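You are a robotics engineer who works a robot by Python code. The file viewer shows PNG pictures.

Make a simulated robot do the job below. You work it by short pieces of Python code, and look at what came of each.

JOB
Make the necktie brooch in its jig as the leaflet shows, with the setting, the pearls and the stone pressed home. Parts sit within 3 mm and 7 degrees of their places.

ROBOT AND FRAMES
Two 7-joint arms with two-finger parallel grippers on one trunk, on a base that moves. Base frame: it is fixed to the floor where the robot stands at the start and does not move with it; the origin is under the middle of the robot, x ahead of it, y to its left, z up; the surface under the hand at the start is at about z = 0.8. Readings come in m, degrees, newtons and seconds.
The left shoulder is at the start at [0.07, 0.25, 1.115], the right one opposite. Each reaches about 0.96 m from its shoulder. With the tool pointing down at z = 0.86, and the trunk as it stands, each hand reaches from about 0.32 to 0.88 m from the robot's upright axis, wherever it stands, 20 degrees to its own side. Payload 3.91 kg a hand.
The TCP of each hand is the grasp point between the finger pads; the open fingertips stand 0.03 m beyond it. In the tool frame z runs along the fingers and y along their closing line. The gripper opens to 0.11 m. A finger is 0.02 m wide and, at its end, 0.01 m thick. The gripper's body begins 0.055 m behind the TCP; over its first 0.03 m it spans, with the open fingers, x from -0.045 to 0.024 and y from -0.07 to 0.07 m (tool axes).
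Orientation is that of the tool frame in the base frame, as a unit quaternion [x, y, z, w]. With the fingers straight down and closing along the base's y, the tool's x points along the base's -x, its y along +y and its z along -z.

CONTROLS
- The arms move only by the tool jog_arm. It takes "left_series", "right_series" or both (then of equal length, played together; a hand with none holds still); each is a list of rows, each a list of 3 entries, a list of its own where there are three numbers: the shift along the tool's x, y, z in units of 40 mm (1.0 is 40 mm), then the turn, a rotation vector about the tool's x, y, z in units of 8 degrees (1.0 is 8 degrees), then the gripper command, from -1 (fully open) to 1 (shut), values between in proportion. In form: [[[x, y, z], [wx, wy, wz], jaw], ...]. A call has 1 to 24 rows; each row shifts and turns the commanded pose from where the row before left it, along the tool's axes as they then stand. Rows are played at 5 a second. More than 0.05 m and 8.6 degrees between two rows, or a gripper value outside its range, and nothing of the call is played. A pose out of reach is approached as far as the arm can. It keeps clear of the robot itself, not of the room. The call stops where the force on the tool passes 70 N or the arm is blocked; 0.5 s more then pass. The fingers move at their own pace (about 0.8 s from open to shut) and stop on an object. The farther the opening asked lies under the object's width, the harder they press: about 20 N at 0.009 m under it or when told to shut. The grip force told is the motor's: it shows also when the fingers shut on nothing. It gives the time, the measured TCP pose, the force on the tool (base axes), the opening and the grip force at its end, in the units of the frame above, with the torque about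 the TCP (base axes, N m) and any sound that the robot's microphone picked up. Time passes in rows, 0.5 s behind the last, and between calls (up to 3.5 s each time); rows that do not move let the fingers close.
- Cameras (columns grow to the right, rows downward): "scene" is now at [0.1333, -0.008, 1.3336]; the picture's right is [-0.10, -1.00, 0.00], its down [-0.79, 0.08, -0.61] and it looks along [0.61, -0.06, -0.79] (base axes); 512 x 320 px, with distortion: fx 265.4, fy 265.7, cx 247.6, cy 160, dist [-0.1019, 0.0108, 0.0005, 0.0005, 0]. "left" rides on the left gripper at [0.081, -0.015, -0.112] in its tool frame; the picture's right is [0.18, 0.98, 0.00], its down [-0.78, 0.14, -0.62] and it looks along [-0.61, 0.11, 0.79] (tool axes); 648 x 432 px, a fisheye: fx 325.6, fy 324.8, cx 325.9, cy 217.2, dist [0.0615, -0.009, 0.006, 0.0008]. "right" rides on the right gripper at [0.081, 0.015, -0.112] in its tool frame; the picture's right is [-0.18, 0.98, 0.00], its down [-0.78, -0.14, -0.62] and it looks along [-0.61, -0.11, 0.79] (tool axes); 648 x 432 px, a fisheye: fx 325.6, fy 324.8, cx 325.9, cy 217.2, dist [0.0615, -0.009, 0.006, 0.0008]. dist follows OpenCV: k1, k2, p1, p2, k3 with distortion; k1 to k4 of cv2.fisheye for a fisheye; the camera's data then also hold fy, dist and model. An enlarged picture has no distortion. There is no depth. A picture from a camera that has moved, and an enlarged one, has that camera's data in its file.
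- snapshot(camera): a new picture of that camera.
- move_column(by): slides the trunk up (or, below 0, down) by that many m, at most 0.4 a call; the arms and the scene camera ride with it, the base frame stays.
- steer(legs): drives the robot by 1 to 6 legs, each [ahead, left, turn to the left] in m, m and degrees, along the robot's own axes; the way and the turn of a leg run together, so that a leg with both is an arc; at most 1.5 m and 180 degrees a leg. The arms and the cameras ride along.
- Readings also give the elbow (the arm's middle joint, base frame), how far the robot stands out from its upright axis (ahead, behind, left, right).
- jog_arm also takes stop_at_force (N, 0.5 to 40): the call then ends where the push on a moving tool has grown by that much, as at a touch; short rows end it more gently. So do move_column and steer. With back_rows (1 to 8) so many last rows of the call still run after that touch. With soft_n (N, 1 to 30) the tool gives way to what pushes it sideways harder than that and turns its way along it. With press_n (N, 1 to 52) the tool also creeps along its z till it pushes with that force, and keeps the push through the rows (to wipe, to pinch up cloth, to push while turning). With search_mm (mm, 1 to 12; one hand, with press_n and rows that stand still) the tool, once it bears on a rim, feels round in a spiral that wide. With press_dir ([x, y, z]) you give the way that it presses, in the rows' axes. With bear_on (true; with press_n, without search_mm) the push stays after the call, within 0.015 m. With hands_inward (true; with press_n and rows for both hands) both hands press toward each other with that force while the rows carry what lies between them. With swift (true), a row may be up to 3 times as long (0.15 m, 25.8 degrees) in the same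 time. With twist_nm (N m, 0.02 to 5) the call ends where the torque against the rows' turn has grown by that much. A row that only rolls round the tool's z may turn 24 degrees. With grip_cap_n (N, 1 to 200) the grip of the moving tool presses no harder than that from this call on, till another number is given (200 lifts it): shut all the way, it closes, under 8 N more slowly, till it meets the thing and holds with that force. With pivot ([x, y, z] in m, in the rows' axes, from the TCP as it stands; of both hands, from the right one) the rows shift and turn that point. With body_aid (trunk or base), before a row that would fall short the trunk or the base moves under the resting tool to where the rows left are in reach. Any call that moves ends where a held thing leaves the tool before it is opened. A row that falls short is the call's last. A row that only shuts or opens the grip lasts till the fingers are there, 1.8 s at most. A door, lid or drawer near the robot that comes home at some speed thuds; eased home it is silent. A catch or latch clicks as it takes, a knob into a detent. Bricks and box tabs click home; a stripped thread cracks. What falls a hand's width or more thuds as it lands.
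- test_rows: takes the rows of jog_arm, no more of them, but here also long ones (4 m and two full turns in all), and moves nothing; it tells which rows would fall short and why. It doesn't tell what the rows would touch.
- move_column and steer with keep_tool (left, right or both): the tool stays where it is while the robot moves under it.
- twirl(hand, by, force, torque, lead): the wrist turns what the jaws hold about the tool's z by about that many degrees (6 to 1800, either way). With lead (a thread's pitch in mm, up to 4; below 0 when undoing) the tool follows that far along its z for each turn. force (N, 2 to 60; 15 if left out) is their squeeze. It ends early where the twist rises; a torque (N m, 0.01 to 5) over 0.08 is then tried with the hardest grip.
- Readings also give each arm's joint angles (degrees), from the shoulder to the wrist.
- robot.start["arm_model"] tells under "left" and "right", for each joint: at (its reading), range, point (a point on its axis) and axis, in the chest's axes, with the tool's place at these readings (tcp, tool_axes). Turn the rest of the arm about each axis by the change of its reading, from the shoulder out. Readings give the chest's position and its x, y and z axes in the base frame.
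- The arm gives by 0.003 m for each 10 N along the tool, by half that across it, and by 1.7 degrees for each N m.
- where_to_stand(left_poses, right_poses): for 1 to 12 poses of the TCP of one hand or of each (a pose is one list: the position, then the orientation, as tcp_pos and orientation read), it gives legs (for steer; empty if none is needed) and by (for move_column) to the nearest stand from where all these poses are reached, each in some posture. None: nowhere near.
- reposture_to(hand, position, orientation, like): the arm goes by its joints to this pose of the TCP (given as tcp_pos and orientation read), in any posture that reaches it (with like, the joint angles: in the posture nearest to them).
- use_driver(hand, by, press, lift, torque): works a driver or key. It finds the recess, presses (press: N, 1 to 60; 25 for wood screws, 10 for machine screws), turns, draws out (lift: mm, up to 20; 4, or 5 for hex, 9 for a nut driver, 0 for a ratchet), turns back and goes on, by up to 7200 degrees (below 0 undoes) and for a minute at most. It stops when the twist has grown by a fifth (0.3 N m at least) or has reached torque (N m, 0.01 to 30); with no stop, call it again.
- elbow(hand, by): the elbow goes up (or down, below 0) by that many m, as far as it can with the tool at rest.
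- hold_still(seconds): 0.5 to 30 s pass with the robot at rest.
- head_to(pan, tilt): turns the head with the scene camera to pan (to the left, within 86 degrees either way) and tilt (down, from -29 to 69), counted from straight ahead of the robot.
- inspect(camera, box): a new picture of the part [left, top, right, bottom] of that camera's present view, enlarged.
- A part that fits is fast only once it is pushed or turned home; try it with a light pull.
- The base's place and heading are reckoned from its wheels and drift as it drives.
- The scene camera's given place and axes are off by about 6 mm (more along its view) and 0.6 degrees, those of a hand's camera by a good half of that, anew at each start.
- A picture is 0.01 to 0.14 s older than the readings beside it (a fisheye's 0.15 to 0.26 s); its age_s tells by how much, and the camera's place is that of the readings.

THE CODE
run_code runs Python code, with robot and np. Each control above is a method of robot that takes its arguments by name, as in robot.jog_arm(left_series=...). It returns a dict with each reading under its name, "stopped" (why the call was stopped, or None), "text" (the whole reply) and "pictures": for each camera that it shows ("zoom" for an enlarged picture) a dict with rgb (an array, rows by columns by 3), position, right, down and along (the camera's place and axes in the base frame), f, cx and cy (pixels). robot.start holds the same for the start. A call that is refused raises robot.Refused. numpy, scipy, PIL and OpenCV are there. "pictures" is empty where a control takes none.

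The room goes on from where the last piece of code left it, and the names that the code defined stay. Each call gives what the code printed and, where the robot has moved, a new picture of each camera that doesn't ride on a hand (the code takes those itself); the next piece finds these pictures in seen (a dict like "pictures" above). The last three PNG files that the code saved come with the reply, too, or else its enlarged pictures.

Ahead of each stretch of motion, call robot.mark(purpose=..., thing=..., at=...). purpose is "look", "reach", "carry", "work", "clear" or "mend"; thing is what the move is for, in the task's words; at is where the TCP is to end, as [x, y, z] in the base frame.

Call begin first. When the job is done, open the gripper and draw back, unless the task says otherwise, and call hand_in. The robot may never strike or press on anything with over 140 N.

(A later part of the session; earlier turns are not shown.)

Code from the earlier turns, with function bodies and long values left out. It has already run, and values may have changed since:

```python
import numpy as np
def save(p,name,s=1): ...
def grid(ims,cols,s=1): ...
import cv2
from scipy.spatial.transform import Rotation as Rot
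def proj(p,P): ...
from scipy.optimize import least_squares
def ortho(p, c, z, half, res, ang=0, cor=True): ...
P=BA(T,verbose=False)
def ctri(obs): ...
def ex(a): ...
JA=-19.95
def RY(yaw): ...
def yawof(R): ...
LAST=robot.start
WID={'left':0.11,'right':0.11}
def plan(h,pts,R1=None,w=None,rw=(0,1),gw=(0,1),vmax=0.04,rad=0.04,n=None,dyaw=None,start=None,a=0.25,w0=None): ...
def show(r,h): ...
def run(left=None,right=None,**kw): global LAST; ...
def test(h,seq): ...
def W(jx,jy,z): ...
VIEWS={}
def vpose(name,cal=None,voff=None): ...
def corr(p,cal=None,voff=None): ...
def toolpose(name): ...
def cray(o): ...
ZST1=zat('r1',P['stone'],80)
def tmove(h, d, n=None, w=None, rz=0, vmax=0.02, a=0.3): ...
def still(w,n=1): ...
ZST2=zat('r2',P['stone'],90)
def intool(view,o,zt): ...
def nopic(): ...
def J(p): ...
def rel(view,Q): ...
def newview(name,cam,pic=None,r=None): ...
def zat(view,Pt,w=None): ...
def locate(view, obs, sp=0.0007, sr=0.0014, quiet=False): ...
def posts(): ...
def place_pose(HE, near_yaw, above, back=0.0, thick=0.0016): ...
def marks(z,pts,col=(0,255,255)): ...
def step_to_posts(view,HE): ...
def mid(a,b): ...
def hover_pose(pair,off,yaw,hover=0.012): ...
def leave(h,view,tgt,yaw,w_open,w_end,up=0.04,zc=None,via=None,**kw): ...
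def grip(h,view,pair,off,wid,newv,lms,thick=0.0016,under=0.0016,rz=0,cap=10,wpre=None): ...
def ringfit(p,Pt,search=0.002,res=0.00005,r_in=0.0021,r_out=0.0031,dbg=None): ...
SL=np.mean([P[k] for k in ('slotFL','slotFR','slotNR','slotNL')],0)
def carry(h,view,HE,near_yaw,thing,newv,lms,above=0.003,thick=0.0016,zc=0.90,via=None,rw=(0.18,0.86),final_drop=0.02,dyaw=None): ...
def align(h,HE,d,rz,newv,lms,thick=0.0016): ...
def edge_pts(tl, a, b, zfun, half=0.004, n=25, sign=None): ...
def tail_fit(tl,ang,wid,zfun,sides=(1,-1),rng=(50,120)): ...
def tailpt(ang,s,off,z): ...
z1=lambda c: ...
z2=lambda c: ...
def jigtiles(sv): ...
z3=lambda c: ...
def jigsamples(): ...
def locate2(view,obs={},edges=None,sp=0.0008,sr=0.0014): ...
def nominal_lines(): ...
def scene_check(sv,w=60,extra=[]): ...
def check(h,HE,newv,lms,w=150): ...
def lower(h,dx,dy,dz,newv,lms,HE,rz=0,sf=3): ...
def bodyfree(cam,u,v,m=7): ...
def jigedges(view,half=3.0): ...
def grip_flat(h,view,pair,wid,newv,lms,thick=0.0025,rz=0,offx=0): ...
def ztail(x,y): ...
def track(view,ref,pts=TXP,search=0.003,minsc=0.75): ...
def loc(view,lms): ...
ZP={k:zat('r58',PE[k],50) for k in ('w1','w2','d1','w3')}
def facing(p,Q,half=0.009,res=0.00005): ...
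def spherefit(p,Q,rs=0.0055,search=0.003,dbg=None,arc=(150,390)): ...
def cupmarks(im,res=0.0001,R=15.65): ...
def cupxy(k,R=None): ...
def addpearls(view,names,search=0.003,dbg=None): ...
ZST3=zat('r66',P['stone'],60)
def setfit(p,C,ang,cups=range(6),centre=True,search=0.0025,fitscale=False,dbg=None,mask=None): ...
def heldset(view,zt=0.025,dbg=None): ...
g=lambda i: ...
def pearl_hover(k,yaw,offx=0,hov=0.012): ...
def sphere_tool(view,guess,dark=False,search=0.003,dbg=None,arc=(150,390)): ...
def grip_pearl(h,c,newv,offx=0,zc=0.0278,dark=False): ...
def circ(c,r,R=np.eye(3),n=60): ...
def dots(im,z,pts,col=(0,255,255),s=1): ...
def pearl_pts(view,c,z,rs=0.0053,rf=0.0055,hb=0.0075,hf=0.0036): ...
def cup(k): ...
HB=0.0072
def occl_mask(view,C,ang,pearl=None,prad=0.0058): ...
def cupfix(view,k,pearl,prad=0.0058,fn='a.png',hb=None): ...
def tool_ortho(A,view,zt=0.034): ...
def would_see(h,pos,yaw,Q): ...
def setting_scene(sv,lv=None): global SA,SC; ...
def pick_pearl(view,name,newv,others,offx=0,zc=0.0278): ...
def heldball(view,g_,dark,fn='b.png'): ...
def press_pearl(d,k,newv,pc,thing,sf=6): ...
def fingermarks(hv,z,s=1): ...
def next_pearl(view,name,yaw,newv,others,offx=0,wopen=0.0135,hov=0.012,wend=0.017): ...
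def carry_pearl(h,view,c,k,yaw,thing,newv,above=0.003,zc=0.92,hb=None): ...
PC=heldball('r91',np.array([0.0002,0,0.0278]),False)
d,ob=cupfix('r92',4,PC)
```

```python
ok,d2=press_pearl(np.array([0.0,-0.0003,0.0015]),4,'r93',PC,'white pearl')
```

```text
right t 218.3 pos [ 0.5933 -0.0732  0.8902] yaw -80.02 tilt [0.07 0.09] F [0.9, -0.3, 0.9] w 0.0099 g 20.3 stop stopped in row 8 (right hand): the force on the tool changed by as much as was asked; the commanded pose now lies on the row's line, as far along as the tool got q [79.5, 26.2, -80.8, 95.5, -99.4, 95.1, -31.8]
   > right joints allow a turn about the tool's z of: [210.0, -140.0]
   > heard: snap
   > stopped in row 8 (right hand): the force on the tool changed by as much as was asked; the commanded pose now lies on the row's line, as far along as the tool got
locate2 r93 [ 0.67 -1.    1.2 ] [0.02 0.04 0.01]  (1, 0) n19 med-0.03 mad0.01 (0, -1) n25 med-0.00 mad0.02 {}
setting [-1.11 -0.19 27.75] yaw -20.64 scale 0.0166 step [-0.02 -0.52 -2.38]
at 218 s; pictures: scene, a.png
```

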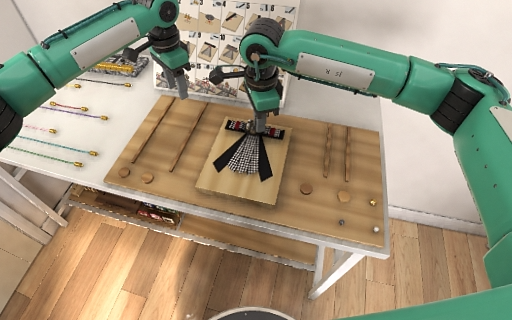

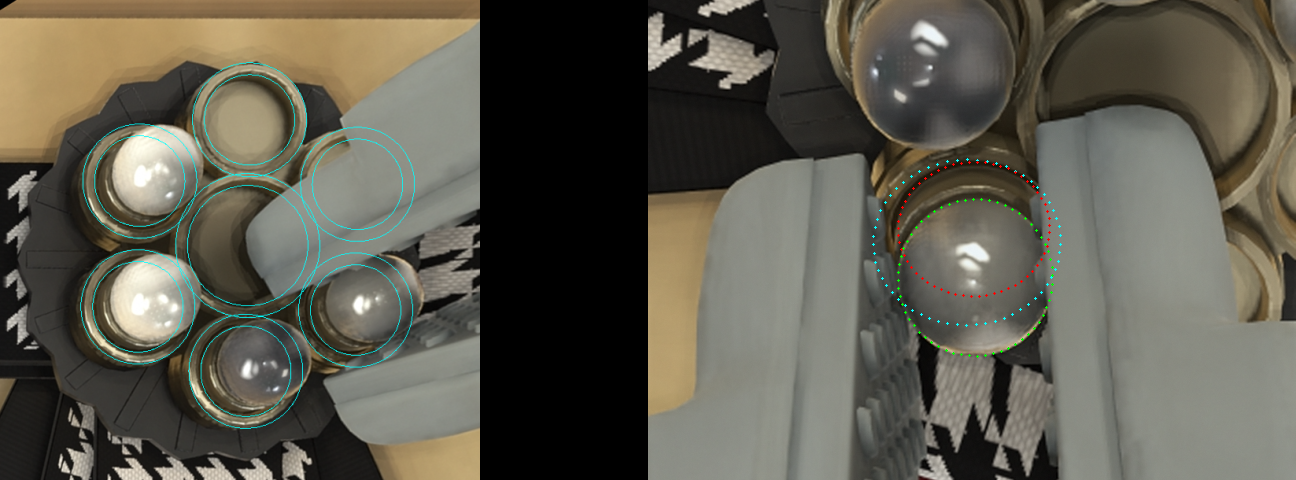

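```python
SEATED=[1,2,3,4];SC=W(-0.8,0.0,SL[2]+0.02775);SA=-20.3
next_pearl('r93','w3',JA,'r94',['d1'])
ZST4=zat('r94',P['stone'],60)
```

```text
right t 222.1 pos [ 0.3481 -0.2698  0.9102] yaw -25.54 tilt [-0.09  0.14] F [0.5, -0.3, -0.4] w 0.0172 g 0.0 stop None q [74.7, 69.6, -76.8, 144.2, -94.1, 93.6, -80.4]
   > right hand out of reach, approached as far as the arm can: row 14 (row 14: joint 4 at its end (1 is at the shoulder); short by 0.017 m and 3.0 degrees)
   > right joints allow a turn about the tool's z of: [250.0, -90.0]
locate r94 [ 0.87 -0.42 -0.24] [ 0.   -0.04 -0.06] res mm {'w3': 0.12, 'd1': 0.14}
[ 12.5836 -25.8631  94.2418]
locate2 r94 [ 1.27 -0.43 -1.29] [-0.05  0.   -0.07]  (0, -1) n21 med-0.01 mad0.03 {'w3': 0.11, 'd1': 0.27}
[ 12.8962 -25.776   93.2177]
locate2 s94 [-0.15  0.24 -1.9 ] [-0.04 -0.11  0.04]  (1, 0) n22 med-0.02 mad0.04 (-1, 0) n20 med-0.01 mad0.02 (0, 1) n32 med0.04 mad0.06 (0, -1) n33 med0.02 mad0.03 {}
scene: setting [-0.78  0.37 27.75] yaw -19.80
locate2 l94 [ 1.79 -0.18  0.03] [ 0.01 -0.    0.08]  (1, 0) n20 med-0.00 mad0.02 (0, 1) n24 med0.00 mad0.01 (0, -1) n7 med-0.02 mad0.02 {}
left: [-0.18  0.03 27.75] yaw -20.10 tri [-0.4   0.32 27.73] [0.2652 0.2652]
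ball 1 [-0.11 -0.17  5.44] [0.12 0.12]
ball 2 [ 0.06 -0.15  5.32] [0.19 0.19]
ball 3 [0.13 0.18 5.42] [0.3 0.3]
ball 4 [0.01 0.22 5.32] [0.14 0.14]
at 222 s; pictures: scene, a.png
```

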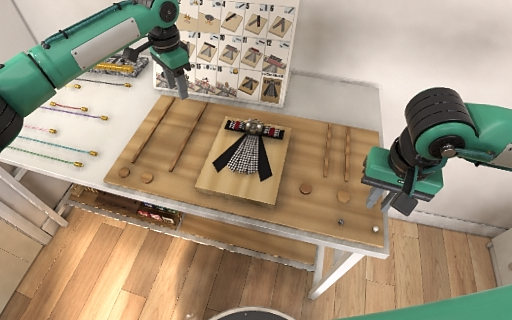

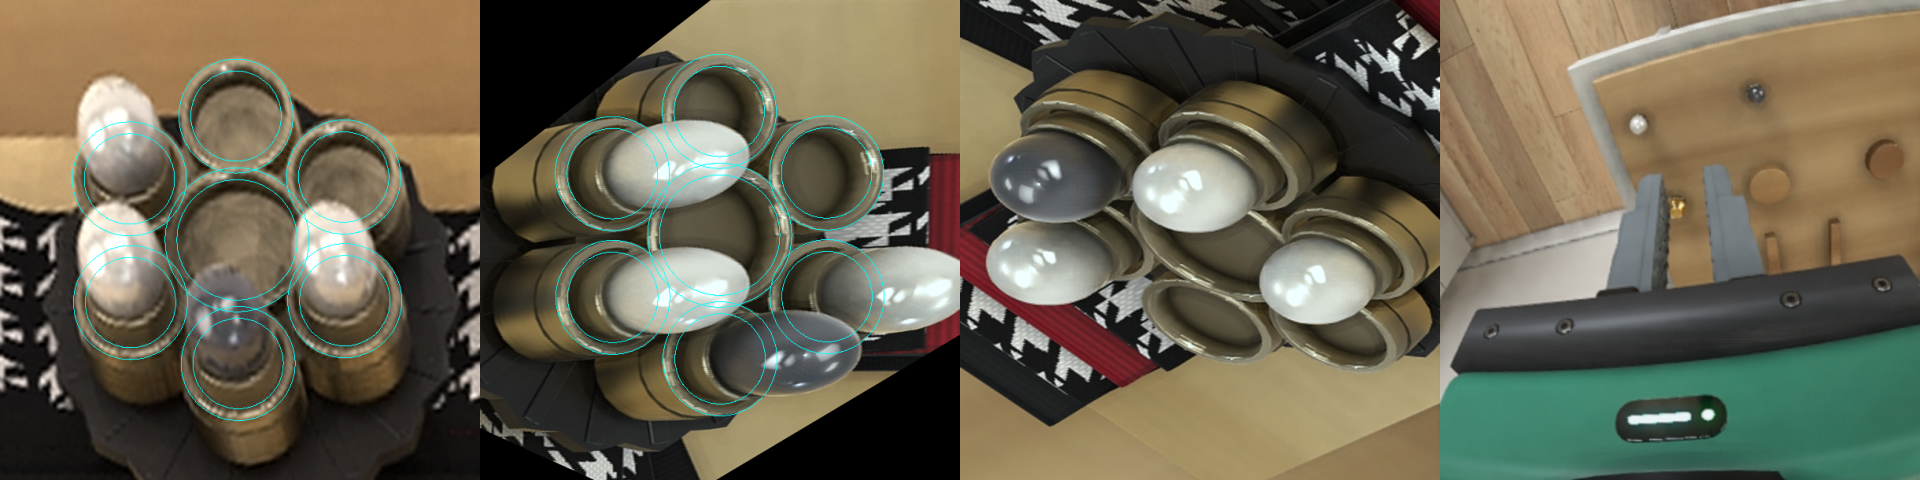

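```python
tr=pearl_hover('w3',JA)
test('right',[(tr,JA),(tr-[0,0,0.015],JA)])
test('right',[(tr-[0,0,0.015]+0*ex(0),JA)])
q=Rot.from_matrix(RY(JA)).as_quat().tolist()
print(robot.where_to_stand(right_poses=[(tr-[0,0,0.015]).tolist()+q,(tr+[0,0,0.03]).tolist()+q,(SC+[0,0,0.035]).tolist()+q])['text'])
print(LAST['chest position'],LAST['trunk travel left (down, up)'])
nopic()
```

```text
right right hand would fall short: row 1, 2 (row 1: joint 4 at its end (1 is at the shoulder); short by 0.05 m and 5.0 degrees; the last pose is in reach with the trunk moved by 0.05 m; with body_aid the robot looks for a place from which the rows are in reach)
right right hand would fall short: row 1 (row 1: joint 4 at its end (1 is at the shoulder); short by 0.061 m and 5.0 degrees; the last pose is in reach with the trunk moved by 0.05 m; with body_aid the robot looks for a place from which the rows are in reach)
legs: []
by: 0.1
[0.0043, -0.0004, 1.1171] [-0.552, 0.388]
at 222 s; pictures: scene, x.png
```

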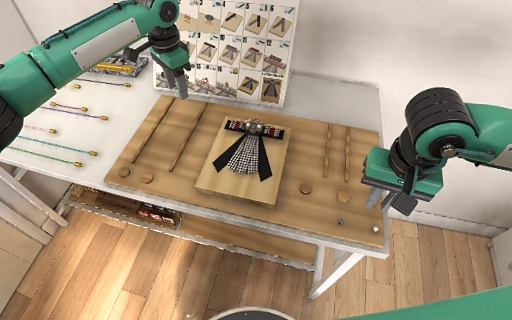

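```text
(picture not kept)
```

```python
robot.mark(purpose='reach',thing='white pearl',at=(tr-[0,0,0.014]).tolist())
r=robot.move_column(by=0.09,keep_tool='both');LAST=r;show(r,'right');show(r,'left')
test('right',[(tr,JA),(tr-[0,0,0.015],JA)])
if 'every row' in robot.test_rows(right_series=plan('right',[tr+[0,0,0.03],tr],JA,rad=0.03,vmax=0.025))['text']:
    run(right=plan('right',[tr+[0,0,0.03],tr+[0,0,0.002]],JA,rad=0.03,vmax=0.025))
    newview('r95','right');o=addpearls('r95',['w3','d1'],search=0.004);locate('r95',o);print(rel('r95',P['w3'])*1000)
    locate2('r95',o);print(rel('r95',P['w3'])*1000)
    ZST4=zat('r95',P['stone'],60)
    save(grid([VIEWS['r95']['pic']['rgb'],ZST4['rgb']],2),'a.png')
```

```text
right t 224.1 pos [ 0.349  -0.2691  0.9101] yaw -25.65 tilt [-0.09  0.14] F [-0.3, 0.3, -0.2] w 0.0172 g 0.1 stop None q [65.7, 68.5, -86.6, 141.0, -110.6, 84.8, -81.2]
left t 224.1 pos [0.7151 0.1259 0.92  ] yaw -54.92 tilt [-0.   -0.26] F [-0.4, 0.8, 0.6] w 0.0498 g 0.0 stop None q [78.5, 21.7, -84.5, 67.9, 79.7, -86.8, -9.0]
right every row is in reach
right t 225.3 pos [ 0.3264 -0.287   0.86  ] yaw -19.81 tilt [0. 0.] F [-0.2, 0.3, 0.0] w 0.0172 g 0.1 stop None q [59.0, 71.6, -91.2, 140.5, -120.5, 78.8, -88.0]
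   > right joints allow a turn about the tool's z of: [260.0, -80.0]
locate r95 [-0.07 -0.52  0.95] [ 0.   -0.02 -0.05] res mm {'w3': 0.1, 'd1': 0.1}
[-0.3736  0.435  44.3425]
locate2 r95 [ 0.09 -0.47  0.97] [ 0.    0.03 -0.09]  (0, -1) n24 med0.00 mad0.03 {'w3': 0.09, 'd1': 0.11}
[-0.3755  0.4334 44.3043]
at 225 s; pictures: scene, a.png
```

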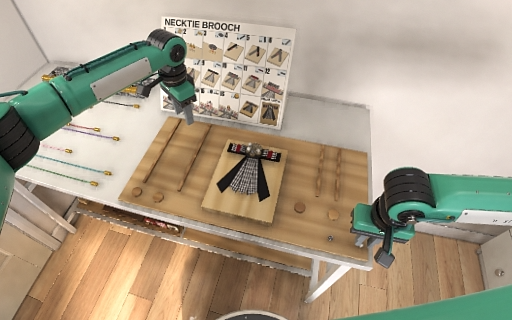

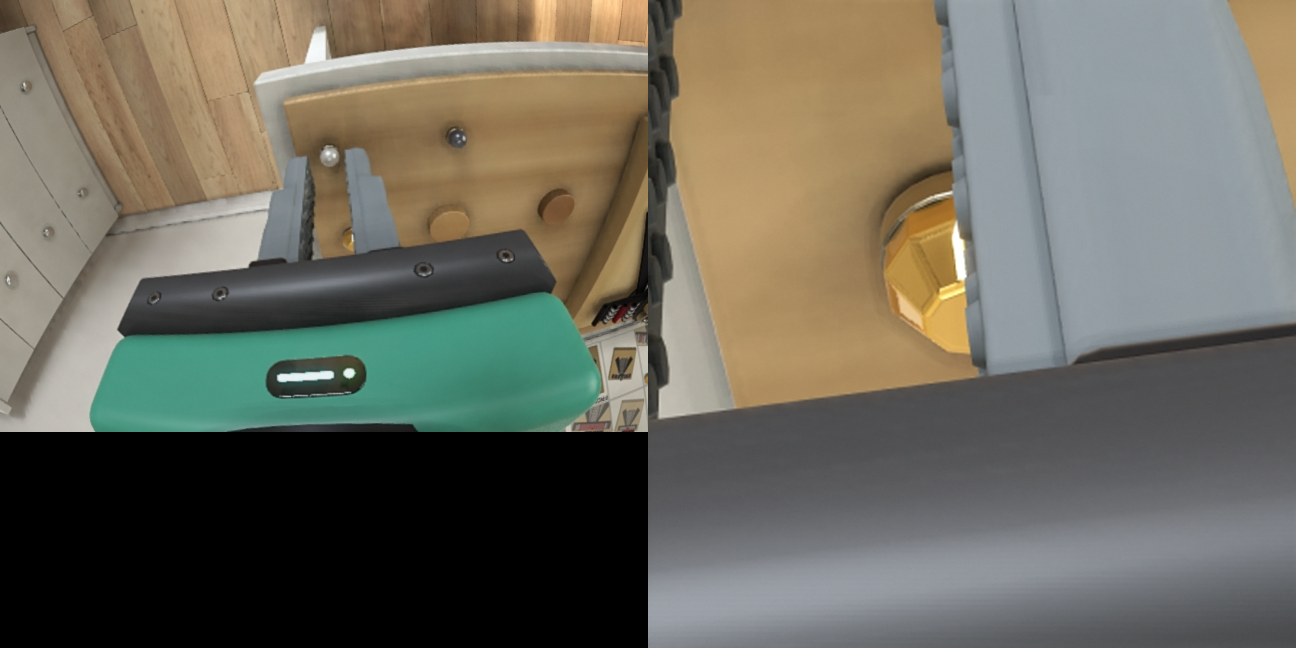

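```python
import inspect as _i
print({k:np.round(J(v),1) for k,v in P.items() if k in ('w3','d1','stone')})
```

```text
{'stone': array([-123.7, -300.2,   -9.1]), 'd1': array([-187.4, -232.8,  -14.7]), 'w3': array([-187.5, -305. ,  -14.9])}
at 225 s; pictures: none, as the robot has not moved
```

```python
PC=pick_pearl('r95','w3','r96',['d1'],zc=0.0277)
print(LAST['text'][:1500])
s=toolpose('r96');print(J(s[0]),yawof(s[1]))
R=RY(JA);tgt=cup(5)-R@(np.array(PC)+[0,0,HB])+[0,0,0.003];print(tgt)
rows=plan('right',[np.r_[s[0][:2],0.92],np.r_[tgt[:2],0.922],tgt+[0,0,0.010]],JA,start=s,vmax=0.034,rad=0.028,rw=(0.2,0.85))
print(len(rows),robot.test_rows(right_series=rows)['text'])
```

```text
right t 226.8 pos [ 0.3244 -0.2879  0.8453] yaw -19.92 tilt [0. 0.] F [0.6, 0.3, 1.3] w 0.0095 g 19.7 stop None q [57.5, 71.1, -92.0, 139.2, -122.5, 77.4, -88.1]
   > right joints allow a turn about the tool's z of: [270.0, -90.0]
locate r96 [ 0.23 -0.41  0.08] [-0.01 -0.01 -0.01] res mm {'d1': 0.01}
map [-0.7137  1.1325 28.9352]
ball in hand [-0.9137  0.     28.9352]
time: 226.8
left_tcp_pos: [0.7171, 0.1261, 0.9214]
left_orientation: [0.461, 0.887, -0.002, 0.001]
left_ft_force: [0.6, -0.3, 0.2]
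left_ft_torque: [-0.02, 0.01, 0.02]
left_gripper_width: 0.0498
left_grasp_force: 0.1
left_joint angles: [78.5, 21.7, -84.5, 67.9, 79.7, -86.8, -9.0]
left_elbow: [0.4438, 0.3819, 1.134]
right_tcp_pos: [0.3244, -0.2879, 0.8453]
right_orientation: [0.173, 0.985, 0.0, 0.0]
right_ft_force: [0.6, 0.3, 1.3]
right_ft_torque: [0.0, 0.0, -0.02]
right_gripper_width: 0.0095
right_grasp_force: 19.7
right_joint angles: [57.5, 71.1, -92.0, 139.2, -122.5, 77.4, -88.1]
right_elbow: [0.196, -0.6201, 1.1272]
right joints allow a turn about the tool's z of: [270.0, -90.0]
trunk travel left (down, up): [-0.642, 0.298]
robot x, y, heading: [-0.0037, -0.0013, 0.0]
stands out: [0.776, 0.29, 0.456, 0.691]
chest position: [0.0055, -0.0012, 1.2079]
chest axes: [[1.0, 0.0, -0.0037], [0.0, 1.0, 0.0009], [0.0037, -0.0009, 1.0]]
head pan, tilt: [-5.6, 52.3]
[-188.2032 -306.0807   14.086 ] -19.96918975181339
[ 0.6078 -0.0792  0.8978]
17 every row is in reach
at 227 s; pictures: scene, b.png
```

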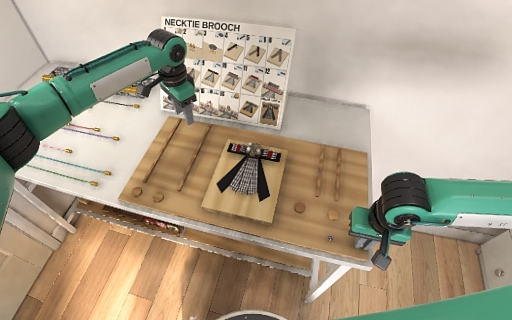

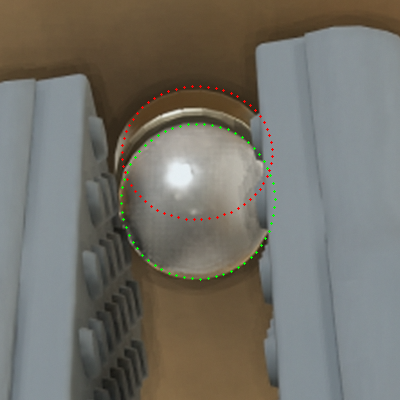

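```python
carry_pearl('right','r96',PC,5,JA,'white pearl','r97')
locate2('r97');PC=heldball('r97',PC,False);d,ob=cupfix('r97',5,PC)
```

```text
right t 231.1 pos [ 0.6077 -0.0756  0.8963] yaw -19.92 tilt [-0.02 -0.11] F [-0.9, -0.2, -0.5] w 0.0095 g 20.0 stop None q [73.5, 25.1, -84.1, 90.1, -105.1, 88.9, -95.7]
   > right joints allow a turn about the tool's z of: [280.0, -70.0]
locate2 r97 [ 0.43 -0.54  1.4 ] [0.   0.02 0.12]  (1, 0) n18 med-0.01 mad0.02 (0, 1) n14 med0.00 mad0.01 (0, -1) n19 med0.01 mad0.03 {}
ball in hand [-0.8637  0.     28.9352]
setting [-0.79  0.19 27.75] yaw -19.80 scale 0.0051 step [-0.62 -2.61  3.22]
at 231 s; pictures: scene, b.png, a.png
```

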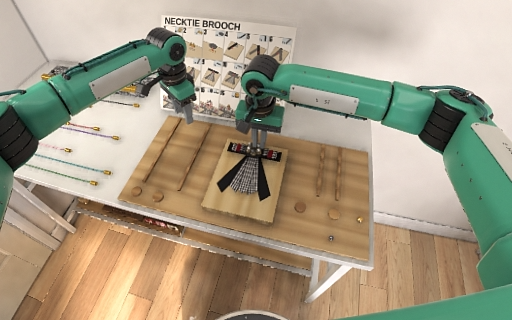

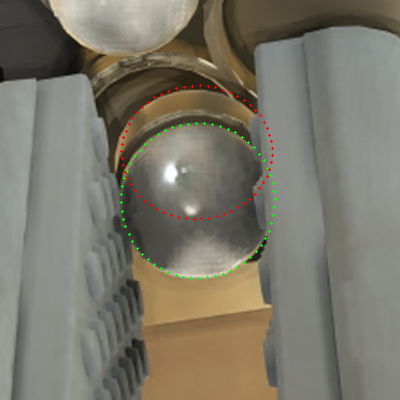

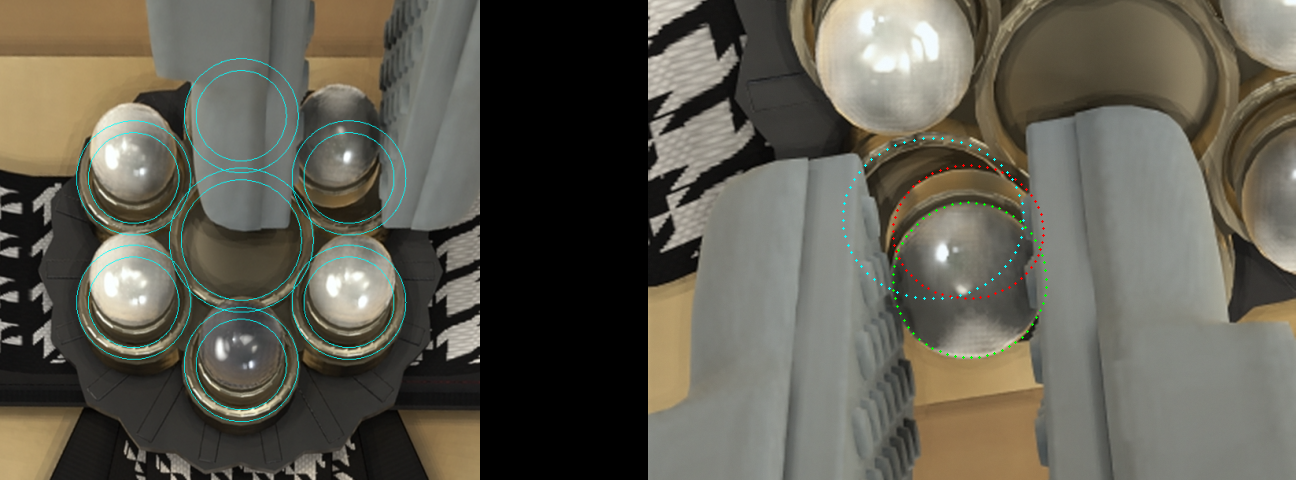

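```python
sn,d2=press_pearl(d,5,'r98',PC,'white pearl');print(sn,d2*1000)
```

```text
right t 233.2 pos [ 0.6087 -0.0798  0.8919] yaw -19.92 tilt [-0.02 -0.11] F [0.4, -0.3, 0.6] w 0.0095 g 20.0 stop stopped in row 8 (right hand): the force on the tool changed by as much as was asked; the commanded pose now lies on the row's line, as far along as the tool got q [73.2, 25.3, -84.3, 90.0, -105.4, 88.4, -96.0]
   > right joints allow a turn about the tool's z of: [280.0, -70.0]
   > heard: snap
   > stopped in row 8 (right hand): the force on the tool changed by as much as was asked; the commanded pose now lies on the row's line, as far along as the tool got
locate2 r98 [-0.19 -0.06  0.02] [-0.01  0.09  0.1 ]  (1, 0) n18 med0.00 mad0.02 (0, 1) n14 med-0.01 mad0.02 (0, -1) n18 med0.00 mad0.03 {}
setting [-0.71  0.11 27.75] yaw -20.81 scale 0.0032 step [ 0.85 -0.15 -2.9 ]
True [ 0.8518 -0.1538 -2.8999]
at 233 s; pictures: scene, a.png
```

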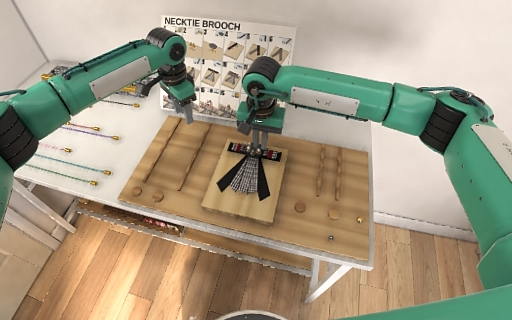

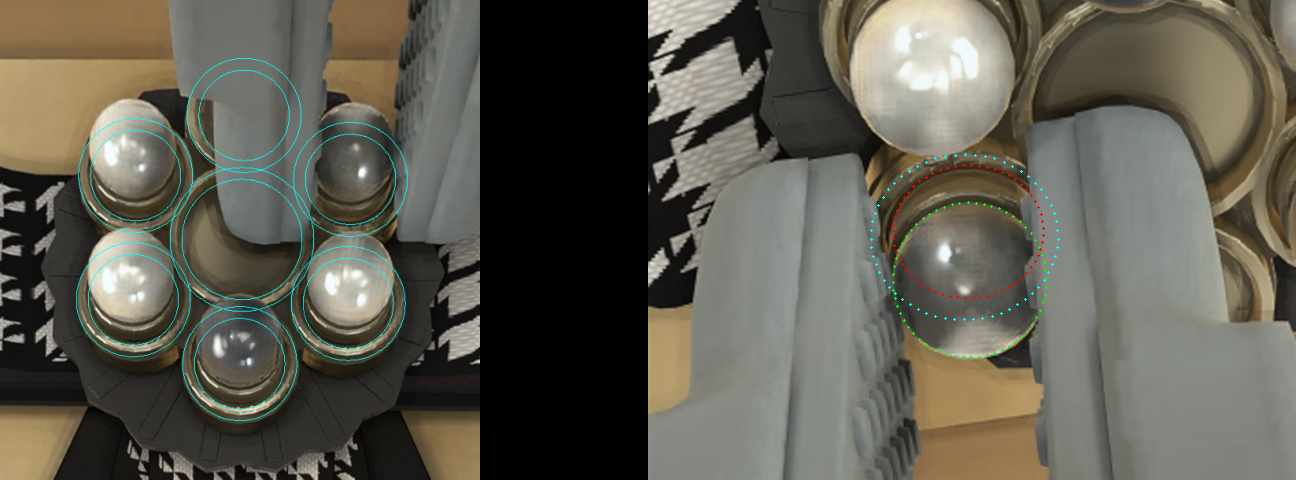

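```python
SEATED=[1,2,3,4,5]
tr=pearl_hover('d1',JA,0.008,0.012);print(test('right',[(tr,JA),(np.r_[tr[:2],0.912],JA)]))
next_pearl('r98','d1',JA,'r99',[],offx=0.008)
```

```text
right every row is in reach
None
right t 236.6 pos [ 0.358  -0.2223  0.857 ] yaw -19.92 tilt [ 0.21 -0.15] F [0.4, 0.3, -0.4] w 0.0166 g 0.0 stop None q [60.6, 57.9, -89.5, 136.2, -119.0, 84.8, -80.5]
   > right joints allow a turn about the tool's z of: [270.0, -100.0]
locate r99 [ 1.43 -0.63  0.59] [-0.03 -0.04  0.  ] res mm {'d1': 0.04}
[ 9.7266  0.4195 41.7954]
locate2 r99 [ 0.96 -0.41  1.8 ] [-0.01 -0.04  0.01]  (0, -1) n10 med-0.01 mad0.02 {'d1': 0.02}
[ 9.1946  0.3247 42.9924]
locate2 s99 [-4.71  4.4  -2.63] [-0.33 -0.37 -0.04]  (1, 0) n25 med-0.04 mad0.07 (-1, 0) n24 med-0.02 mad0.03 (0, 1) n32 med-0.01 mad0.05 (0, -1) n33 med0.06 mad0.12 {}
scene: setting [-1.27  0.55 27.75] yaw -20.48
locate2 l99 [ 0.92 -0.29 -0.24] [ 0.02 -0.02  0.07]  (1, 0) n21 med-0.00 mad0.01 (0, 1) n24 med0.00 mad0.01 (0, -1) n7 med0.00 mad0.03 {}
left: [-0.12  0.09 27.75] yaw -20.59 tri [-0.54  0.48 27.62] [0.5039 0.5039]
ball 1 [ 0.03 -0.18  5.48] [0.36 0.36]
ball 2 [ 0.2  -0.06  5.36] [0.44 0.44]
ball 3 [0.18 0.25 5.42] [0.54 0.54]
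ball 4 [-0.04  0.24  5.29] [0.37 0.37]
ball 5 [-0.26  0.1   5.4 ] [0.32 0.32]
at 237 s; pictures: scene, a.png
```

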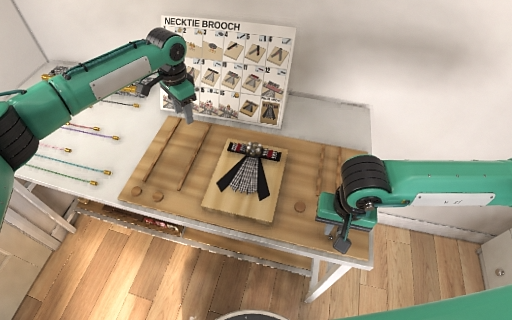

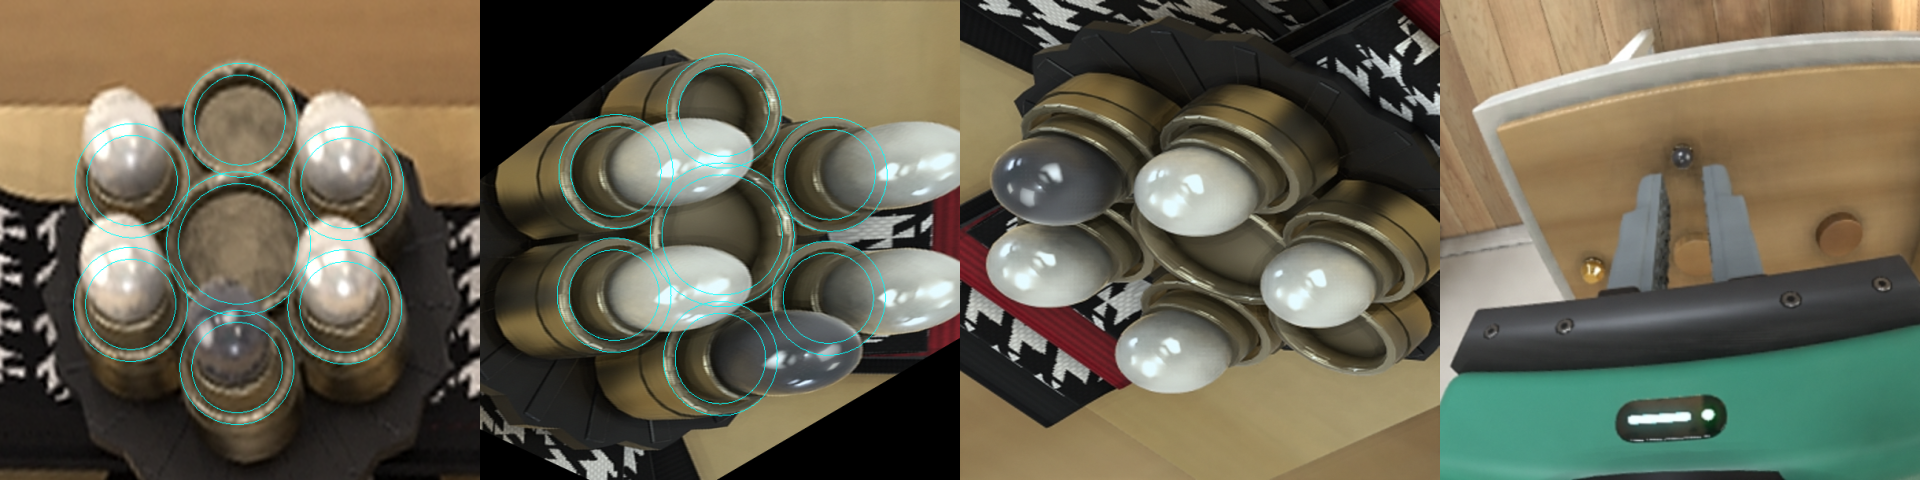

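```python
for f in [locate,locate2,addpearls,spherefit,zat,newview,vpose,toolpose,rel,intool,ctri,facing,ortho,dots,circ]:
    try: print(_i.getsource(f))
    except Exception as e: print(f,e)
zs99=zat('r99',P['stone']-[0,0,0.005],45);zd99=zat('r99',P['d1'],60)
im=zs99['rgb'].copy();dots(im,zs99,circ(P['stone'],0.004));dots(im,zs99,circ(P['stone']-[0,0,0.007],0.0079),(255,0,0))
save(grid([im,zd99['rgb']],2),'a.png')
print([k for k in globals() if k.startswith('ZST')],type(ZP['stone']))
```

```text
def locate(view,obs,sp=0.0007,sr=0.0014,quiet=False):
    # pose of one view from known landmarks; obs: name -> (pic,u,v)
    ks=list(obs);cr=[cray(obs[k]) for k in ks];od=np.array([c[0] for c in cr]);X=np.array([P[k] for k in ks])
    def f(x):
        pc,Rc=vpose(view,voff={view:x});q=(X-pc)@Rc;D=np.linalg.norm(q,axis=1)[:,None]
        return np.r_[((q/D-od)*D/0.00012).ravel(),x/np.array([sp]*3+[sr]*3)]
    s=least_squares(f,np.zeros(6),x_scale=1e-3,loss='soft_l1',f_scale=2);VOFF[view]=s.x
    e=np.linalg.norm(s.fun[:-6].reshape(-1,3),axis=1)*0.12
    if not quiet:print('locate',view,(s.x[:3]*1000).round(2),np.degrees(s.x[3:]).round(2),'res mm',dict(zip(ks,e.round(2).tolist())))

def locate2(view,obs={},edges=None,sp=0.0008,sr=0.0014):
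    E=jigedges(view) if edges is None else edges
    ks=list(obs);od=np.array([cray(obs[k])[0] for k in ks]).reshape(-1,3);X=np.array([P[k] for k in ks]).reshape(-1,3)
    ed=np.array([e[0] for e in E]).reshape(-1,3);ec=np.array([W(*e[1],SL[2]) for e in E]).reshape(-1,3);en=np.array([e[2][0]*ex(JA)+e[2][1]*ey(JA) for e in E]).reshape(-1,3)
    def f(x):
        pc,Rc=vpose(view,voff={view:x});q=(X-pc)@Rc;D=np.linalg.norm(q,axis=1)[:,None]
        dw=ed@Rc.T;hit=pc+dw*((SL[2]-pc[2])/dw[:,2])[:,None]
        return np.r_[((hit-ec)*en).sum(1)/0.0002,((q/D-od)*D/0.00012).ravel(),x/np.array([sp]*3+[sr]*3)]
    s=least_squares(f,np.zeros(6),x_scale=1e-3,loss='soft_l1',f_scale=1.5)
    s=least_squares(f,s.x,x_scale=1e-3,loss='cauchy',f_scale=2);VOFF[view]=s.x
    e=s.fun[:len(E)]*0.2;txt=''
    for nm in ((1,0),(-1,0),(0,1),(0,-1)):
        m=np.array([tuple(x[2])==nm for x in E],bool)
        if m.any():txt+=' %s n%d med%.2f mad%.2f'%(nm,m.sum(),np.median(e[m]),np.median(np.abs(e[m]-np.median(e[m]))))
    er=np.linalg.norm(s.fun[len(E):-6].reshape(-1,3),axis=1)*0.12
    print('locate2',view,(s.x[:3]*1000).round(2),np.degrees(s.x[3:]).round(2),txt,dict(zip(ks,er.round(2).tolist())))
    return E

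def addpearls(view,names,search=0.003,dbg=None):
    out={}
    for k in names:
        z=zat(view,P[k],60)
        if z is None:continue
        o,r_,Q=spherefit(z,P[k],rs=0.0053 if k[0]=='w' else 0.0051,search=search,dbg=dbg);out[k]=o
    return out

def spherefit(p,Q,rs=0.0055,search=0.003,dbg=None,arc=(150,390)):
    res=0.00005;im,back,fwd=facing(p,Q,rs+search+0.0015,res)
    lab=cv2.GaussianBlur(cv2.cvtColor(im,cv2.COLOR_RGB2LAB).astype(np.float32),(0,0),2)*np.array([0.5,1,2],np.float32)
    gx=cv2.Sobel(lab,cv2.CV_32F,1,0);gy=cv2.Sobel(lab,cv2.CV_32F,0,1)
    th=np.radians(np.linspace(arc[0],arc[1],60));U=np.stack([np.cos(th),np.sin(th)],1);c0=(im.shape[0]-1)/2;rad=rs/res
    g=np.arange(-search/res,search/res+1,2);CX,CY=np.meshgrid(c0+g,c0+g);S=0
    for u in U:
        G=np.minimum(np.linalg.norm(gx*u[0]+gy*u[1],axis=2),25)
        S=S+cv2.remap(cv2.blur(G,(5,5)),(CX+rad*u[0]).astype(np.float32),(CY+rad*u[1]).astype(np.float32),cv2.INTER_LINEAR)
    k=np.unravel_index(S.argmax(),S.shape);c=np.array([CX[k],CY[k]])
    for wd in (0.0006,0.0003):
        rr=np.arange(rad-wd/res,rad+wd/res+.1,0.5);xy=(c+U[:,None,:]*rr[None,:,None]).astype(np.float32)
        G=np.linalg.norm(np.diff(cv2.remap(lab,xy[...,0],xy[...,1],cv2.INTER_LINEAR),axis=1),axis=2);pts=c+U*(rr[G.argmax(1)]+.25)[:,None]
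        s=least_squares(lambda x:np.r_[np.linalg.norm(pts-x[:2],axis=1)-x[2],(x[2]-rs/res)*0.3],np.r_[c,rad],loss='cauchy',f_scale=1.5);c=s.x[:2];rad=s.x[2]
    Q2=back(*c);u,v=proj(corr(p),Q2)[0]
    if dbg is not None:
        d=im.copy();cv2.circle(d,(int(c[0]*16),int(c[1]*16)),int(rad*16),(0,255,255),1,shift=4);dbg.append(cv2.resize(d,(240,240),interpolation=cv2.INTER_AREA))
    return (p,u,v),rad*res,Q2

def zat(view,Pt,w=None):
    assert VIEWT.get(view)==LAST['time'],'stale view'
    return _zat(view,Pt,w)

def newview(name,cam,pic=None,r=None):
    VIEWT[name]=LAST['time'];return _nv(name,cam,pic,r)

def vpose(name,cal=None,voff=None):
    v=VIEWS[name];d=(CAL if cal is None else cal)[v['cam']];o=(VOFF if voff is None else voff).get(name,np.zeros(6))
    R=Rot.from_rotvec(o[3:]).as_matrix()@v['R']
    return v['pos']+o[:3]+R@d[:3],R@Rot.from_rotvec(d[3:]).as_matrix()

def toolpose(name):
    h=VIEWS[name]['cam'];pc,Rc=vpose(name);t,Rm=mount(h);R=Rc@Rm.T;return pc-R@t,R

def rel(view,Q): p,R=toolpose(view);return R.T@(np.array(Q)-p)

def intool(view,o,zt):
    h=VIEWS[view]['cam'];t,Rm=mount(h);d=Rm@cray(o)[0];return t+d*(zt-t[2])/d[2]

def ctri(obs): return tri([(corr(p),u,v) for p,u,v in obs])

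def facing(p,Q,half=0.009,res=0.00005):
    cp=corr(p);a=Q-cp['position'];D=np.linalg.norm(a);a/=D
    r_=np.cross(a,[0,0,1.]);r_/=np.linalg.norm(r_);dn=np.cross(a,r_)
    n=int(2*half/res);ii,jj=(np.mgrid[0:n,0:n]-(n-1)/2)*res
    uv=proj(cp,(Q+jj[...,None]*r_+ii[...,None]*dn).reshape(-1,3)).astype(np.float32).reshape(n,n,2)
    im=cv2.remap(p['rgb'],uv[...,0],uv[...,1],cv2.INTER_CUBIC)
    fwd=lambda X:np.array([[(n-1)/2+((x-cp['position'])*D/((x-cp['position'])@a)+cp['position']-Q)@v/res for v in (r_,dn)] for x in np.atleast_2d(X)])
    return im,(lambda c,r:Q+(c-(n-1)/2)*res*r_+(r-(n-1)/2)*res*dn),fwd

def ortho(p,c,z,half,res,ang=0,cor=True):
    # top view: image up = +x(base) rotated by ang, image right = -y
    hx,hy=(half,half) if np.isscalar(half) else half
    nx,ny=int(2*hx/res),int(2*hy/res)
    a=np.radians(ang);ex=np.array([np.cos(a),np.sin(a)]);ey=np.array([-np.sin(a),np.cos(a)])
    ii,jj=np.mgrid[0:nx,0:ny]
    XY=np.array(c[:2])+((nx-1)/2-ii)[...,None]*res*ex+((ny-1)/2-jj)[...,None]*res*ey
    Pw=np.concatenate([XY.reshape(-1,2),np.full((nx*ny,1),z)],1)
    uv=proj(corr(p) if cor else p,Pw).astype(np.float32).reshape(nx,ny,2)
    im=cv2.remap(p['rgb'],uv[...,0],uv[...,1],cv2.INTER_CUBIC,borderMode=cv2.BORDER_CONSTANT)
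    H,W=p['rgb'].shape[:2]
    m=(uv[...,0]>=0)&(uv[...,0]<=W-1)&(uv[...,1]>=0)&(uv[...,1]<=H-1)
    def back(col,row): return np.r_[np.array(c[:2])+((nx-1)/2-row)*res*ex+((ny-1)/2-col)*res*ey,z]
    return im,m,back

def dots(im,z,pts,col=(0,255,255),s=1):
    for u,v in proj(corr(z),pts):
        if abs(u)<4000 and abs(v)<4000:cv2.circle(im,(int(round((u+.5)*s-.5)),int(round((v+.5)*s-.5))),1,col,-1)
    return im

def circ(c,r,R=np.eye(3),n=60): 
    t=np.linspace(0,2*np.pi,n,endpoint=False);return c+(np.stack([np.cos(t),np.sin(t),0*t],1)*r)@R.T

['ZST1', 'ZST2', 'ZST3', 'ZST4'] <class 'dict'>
at 237 s; pictures: a.png
```

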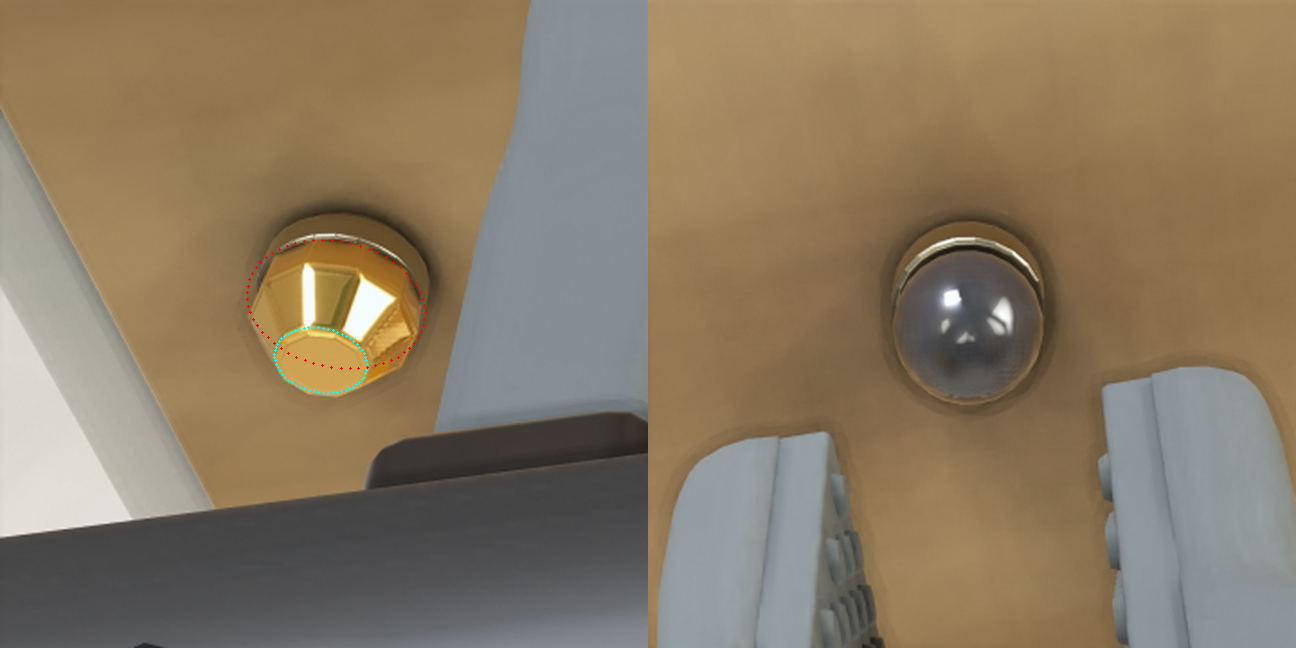

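```python
for uv in [(181,432),(454,385),(130,436),(504,376)]:
    print(uv,intool('r99',(zd99,*uv),0.030)*1000)
zt=zat('r99',P['stone'],45)
o=addpearls('r99',['d1'])
print(intool('r99',o['d1'],0.043)*1000)
# stone ring fit from the present view
def ringfit(obs_by_ring,ax0):
    pass
save(cv2.resize(zs99['rgb'][190:420,225:455],None,fx=4,fy=4,interpolation=cv2.INTER_CUBIC),'a.png')
ims=[]
for Z in (ZST1,ZST2,ZST3,ZST4,ZP['stone']):
    u,v=proj(corr(Z),P['stone']-[0,0,0.005])[0];D=np.linalg.norm(corr(Z)['position']-P['stone']);r=int(Z['f']*0.012/D)
    print(Z['rgb'].shape,u,v,D,r,J(corr(Z)['position']))
    im,_,_=facing(Z,P['stone']-[0,0,0.006],0.012,0.00005);ims.append(im)
save(grid(ims,3),'b.png')
```

```text
(181, 432) [ 9.3156 -9.253  30.    ]
(454, 385) [ 9.478   9.1165 30.    ]
(130, 436) [  9.6298 -12.6583  30.    ]
(504, 376) [ 9.5352 12.4344 30.    ]
[ 9.2371  0.3177 43.    ]
(648, 648, 3) 328.3155864795822 321.9699839934233 0.18895506480076785 143 [-173.0552 -292.9854  173.185 ]
(648, 648, 3) 321.19070528866644 320.88306798535814 0.15538893789208627 160 [-172.3819 -291.0091  138.211 ]
(648, 648, 3) 353.2466913434761 286.7502997909328 0.18189623843082184 159 [-207.1903 -223.2087  133.0216]
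(648, 648, 3) 315.4951838910697 279.20558200087225 0.21240585907764256 136 [-269.7899 -292.9961  144.9322]
(648, 648, 3) 393.95857764813104 282.6502403998933 0.2386365635384082 121 [-205.5575 -136.3832  143.9601]
at 237 s; pictures: a.png, b.png
```

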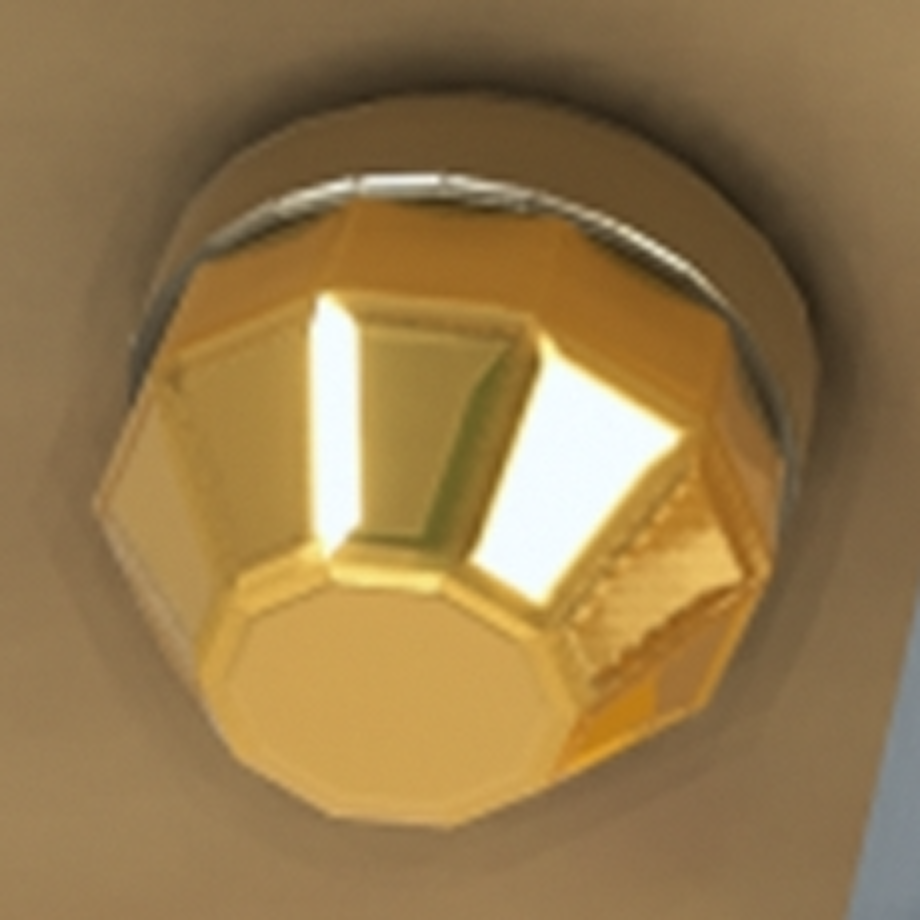

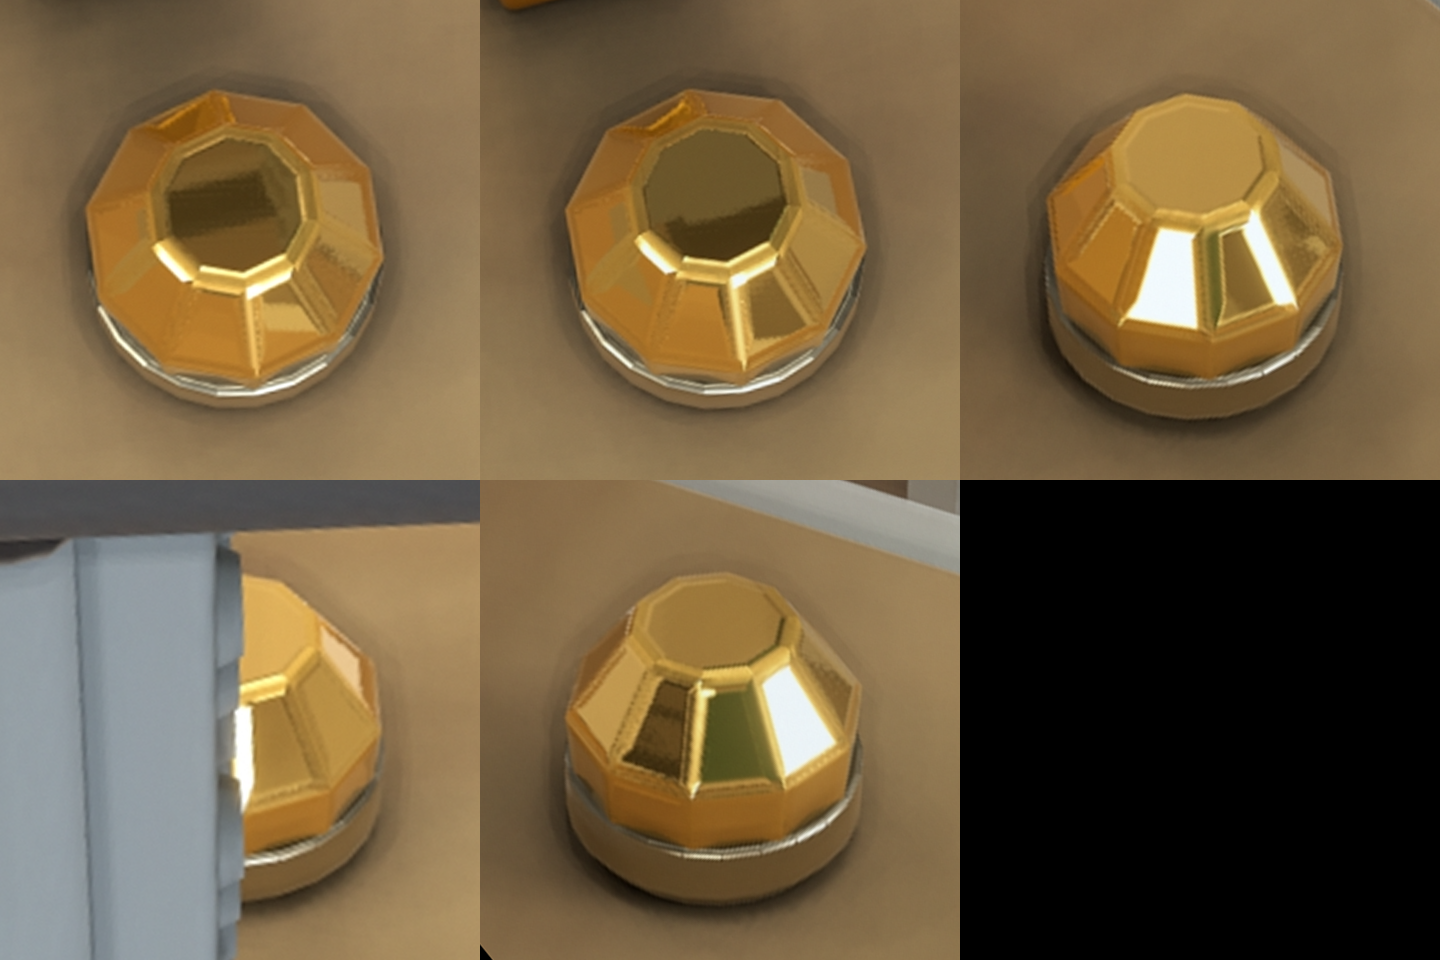

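```python
f4=lambda u,v:(225+(u+.5)/4-.5,190+(v+.5)/4-.5)
# index increases clockwise in picture
gt={-2:(93,510),-1:(160,375),0:(322,293),1:(538,320),2:(700,425),3:(770,570),4:(705,712)}
gb={-1:(195,268),0:(355,200),1:(572,222),2:(728,325)}
tb={0:(325,553),1:(465,567),2:(555,625),3:(590,715),4:(550,780),5:(450,827),6:(333,817),7:(235,755),8:(200,675),9:(232,585)}
fb=[(460,90),(340,108),(230,163),(690,152),(775,245),(815,340),(160,265)]
ft=[(400,178),(520,190),(620,222),(700,275),(290,200),(220,240)]
cz=corr(zs99)
def model(x,sg):
    c=np.r_[x[0:2],0];ph=x[2];out=[]
    for D_,r,z in ((gt,x[3],x[4]),(gb,x[3],x[5]),(tb,x[6],P['stone'][2])):
        for k,uv in D_.items():
            a=ph+sg*36*k;out+=list(proj(cz,c+r*ex(a)+[0,0,z])[0]-f4(*uv))
    for L_,z in ((fb,x[8]),(ft,x[9])):
        C=proj(cz,circ(c+[0,0,z],x[7],n=720))
        for uv in L_:out.append(np.linalg.norm(C-f4(*uv),axis=1).min())
    out.append((x[7]-0.0074)/0.0002)
    return np.array(out)
best=None
z0=P['stone'][2]
for sg in (1,-1):
    for ph in range(0,360,45):
        s=least_squares(model,[*P['stone'][:2],ph,0.0076,z0-0.005,z0-0.009,0.004,0.0074,z0-0.0127,z0-0.009],args=(sg,),x_scale=[1e-3,1e-3,10]+[1e-3]*7,diff_step=None,max_nfev=60)
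        if best is None or s.cost<best[0].cost:best=(s,sg)
s,sg=best;x=s.x;print(s.cost,sg,'centre',J(np.r_[x[:2],z0]),'phase',x[2],(x[2]-JA)%36,'girdle r',x[3]*1e3,'girdle top',(x[4]-z0)*1e3,'girdle bot',(x[5]-z0)*1e3,'table r',x[6]*1e3,'foot r',x[7]*1e3,'foot bot',(x[8]-z0)*1e3,'foot top',(x[9]-z0)*1e3)
STX=x.copy()
def stone_pts(c,ph,x=STX,z0=z0,R=np.eye(3)):
    # c = table centre
    out=[]
    for r,z in ((x[3],x[4]),(x[3],x[5]),(x[6],z0)):
        out.append(np.array([c+R@(r*ex(ph+36*k)+[0,0,z-z0]) for k in range(10)]))
    out.append(circ(c+R@np.array([0,0,x[8]-z0]),x[7],R));return out
ims=[]
for Z in (zs99,ZST1,ZST3,ZP['stone']):
    im,_,fw=facing(Z,P['stone']-[0,0,0.006],0.012,0.00005)
    for pts,col in zip(stone_pts(np.r_[x[:2],z0],x[2]),((255,0,0),(0,255,0),(0,255,255),(0,0,255))):
        for u,v in fw(pts):cv2.circle(im,(int(u),int(v)),2,col,-1)
    ims.append(im)
save(grid(ims,4),'b.png')
```

```text
30.188073523246267 -1 centre [-123.4065 -300.0538   -9.0606] phase 159.58341686746857 35.53341686746856 girdle r 7.390124769564345 girdle top -4.72704774584054 girdle bot -8.056333742802568 table r 4.265328447845751 foot r 7.395810583530464 foot bot -11.56936025348687 foot top -8.5707134754609
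at 237 s; pictures: b.png
```

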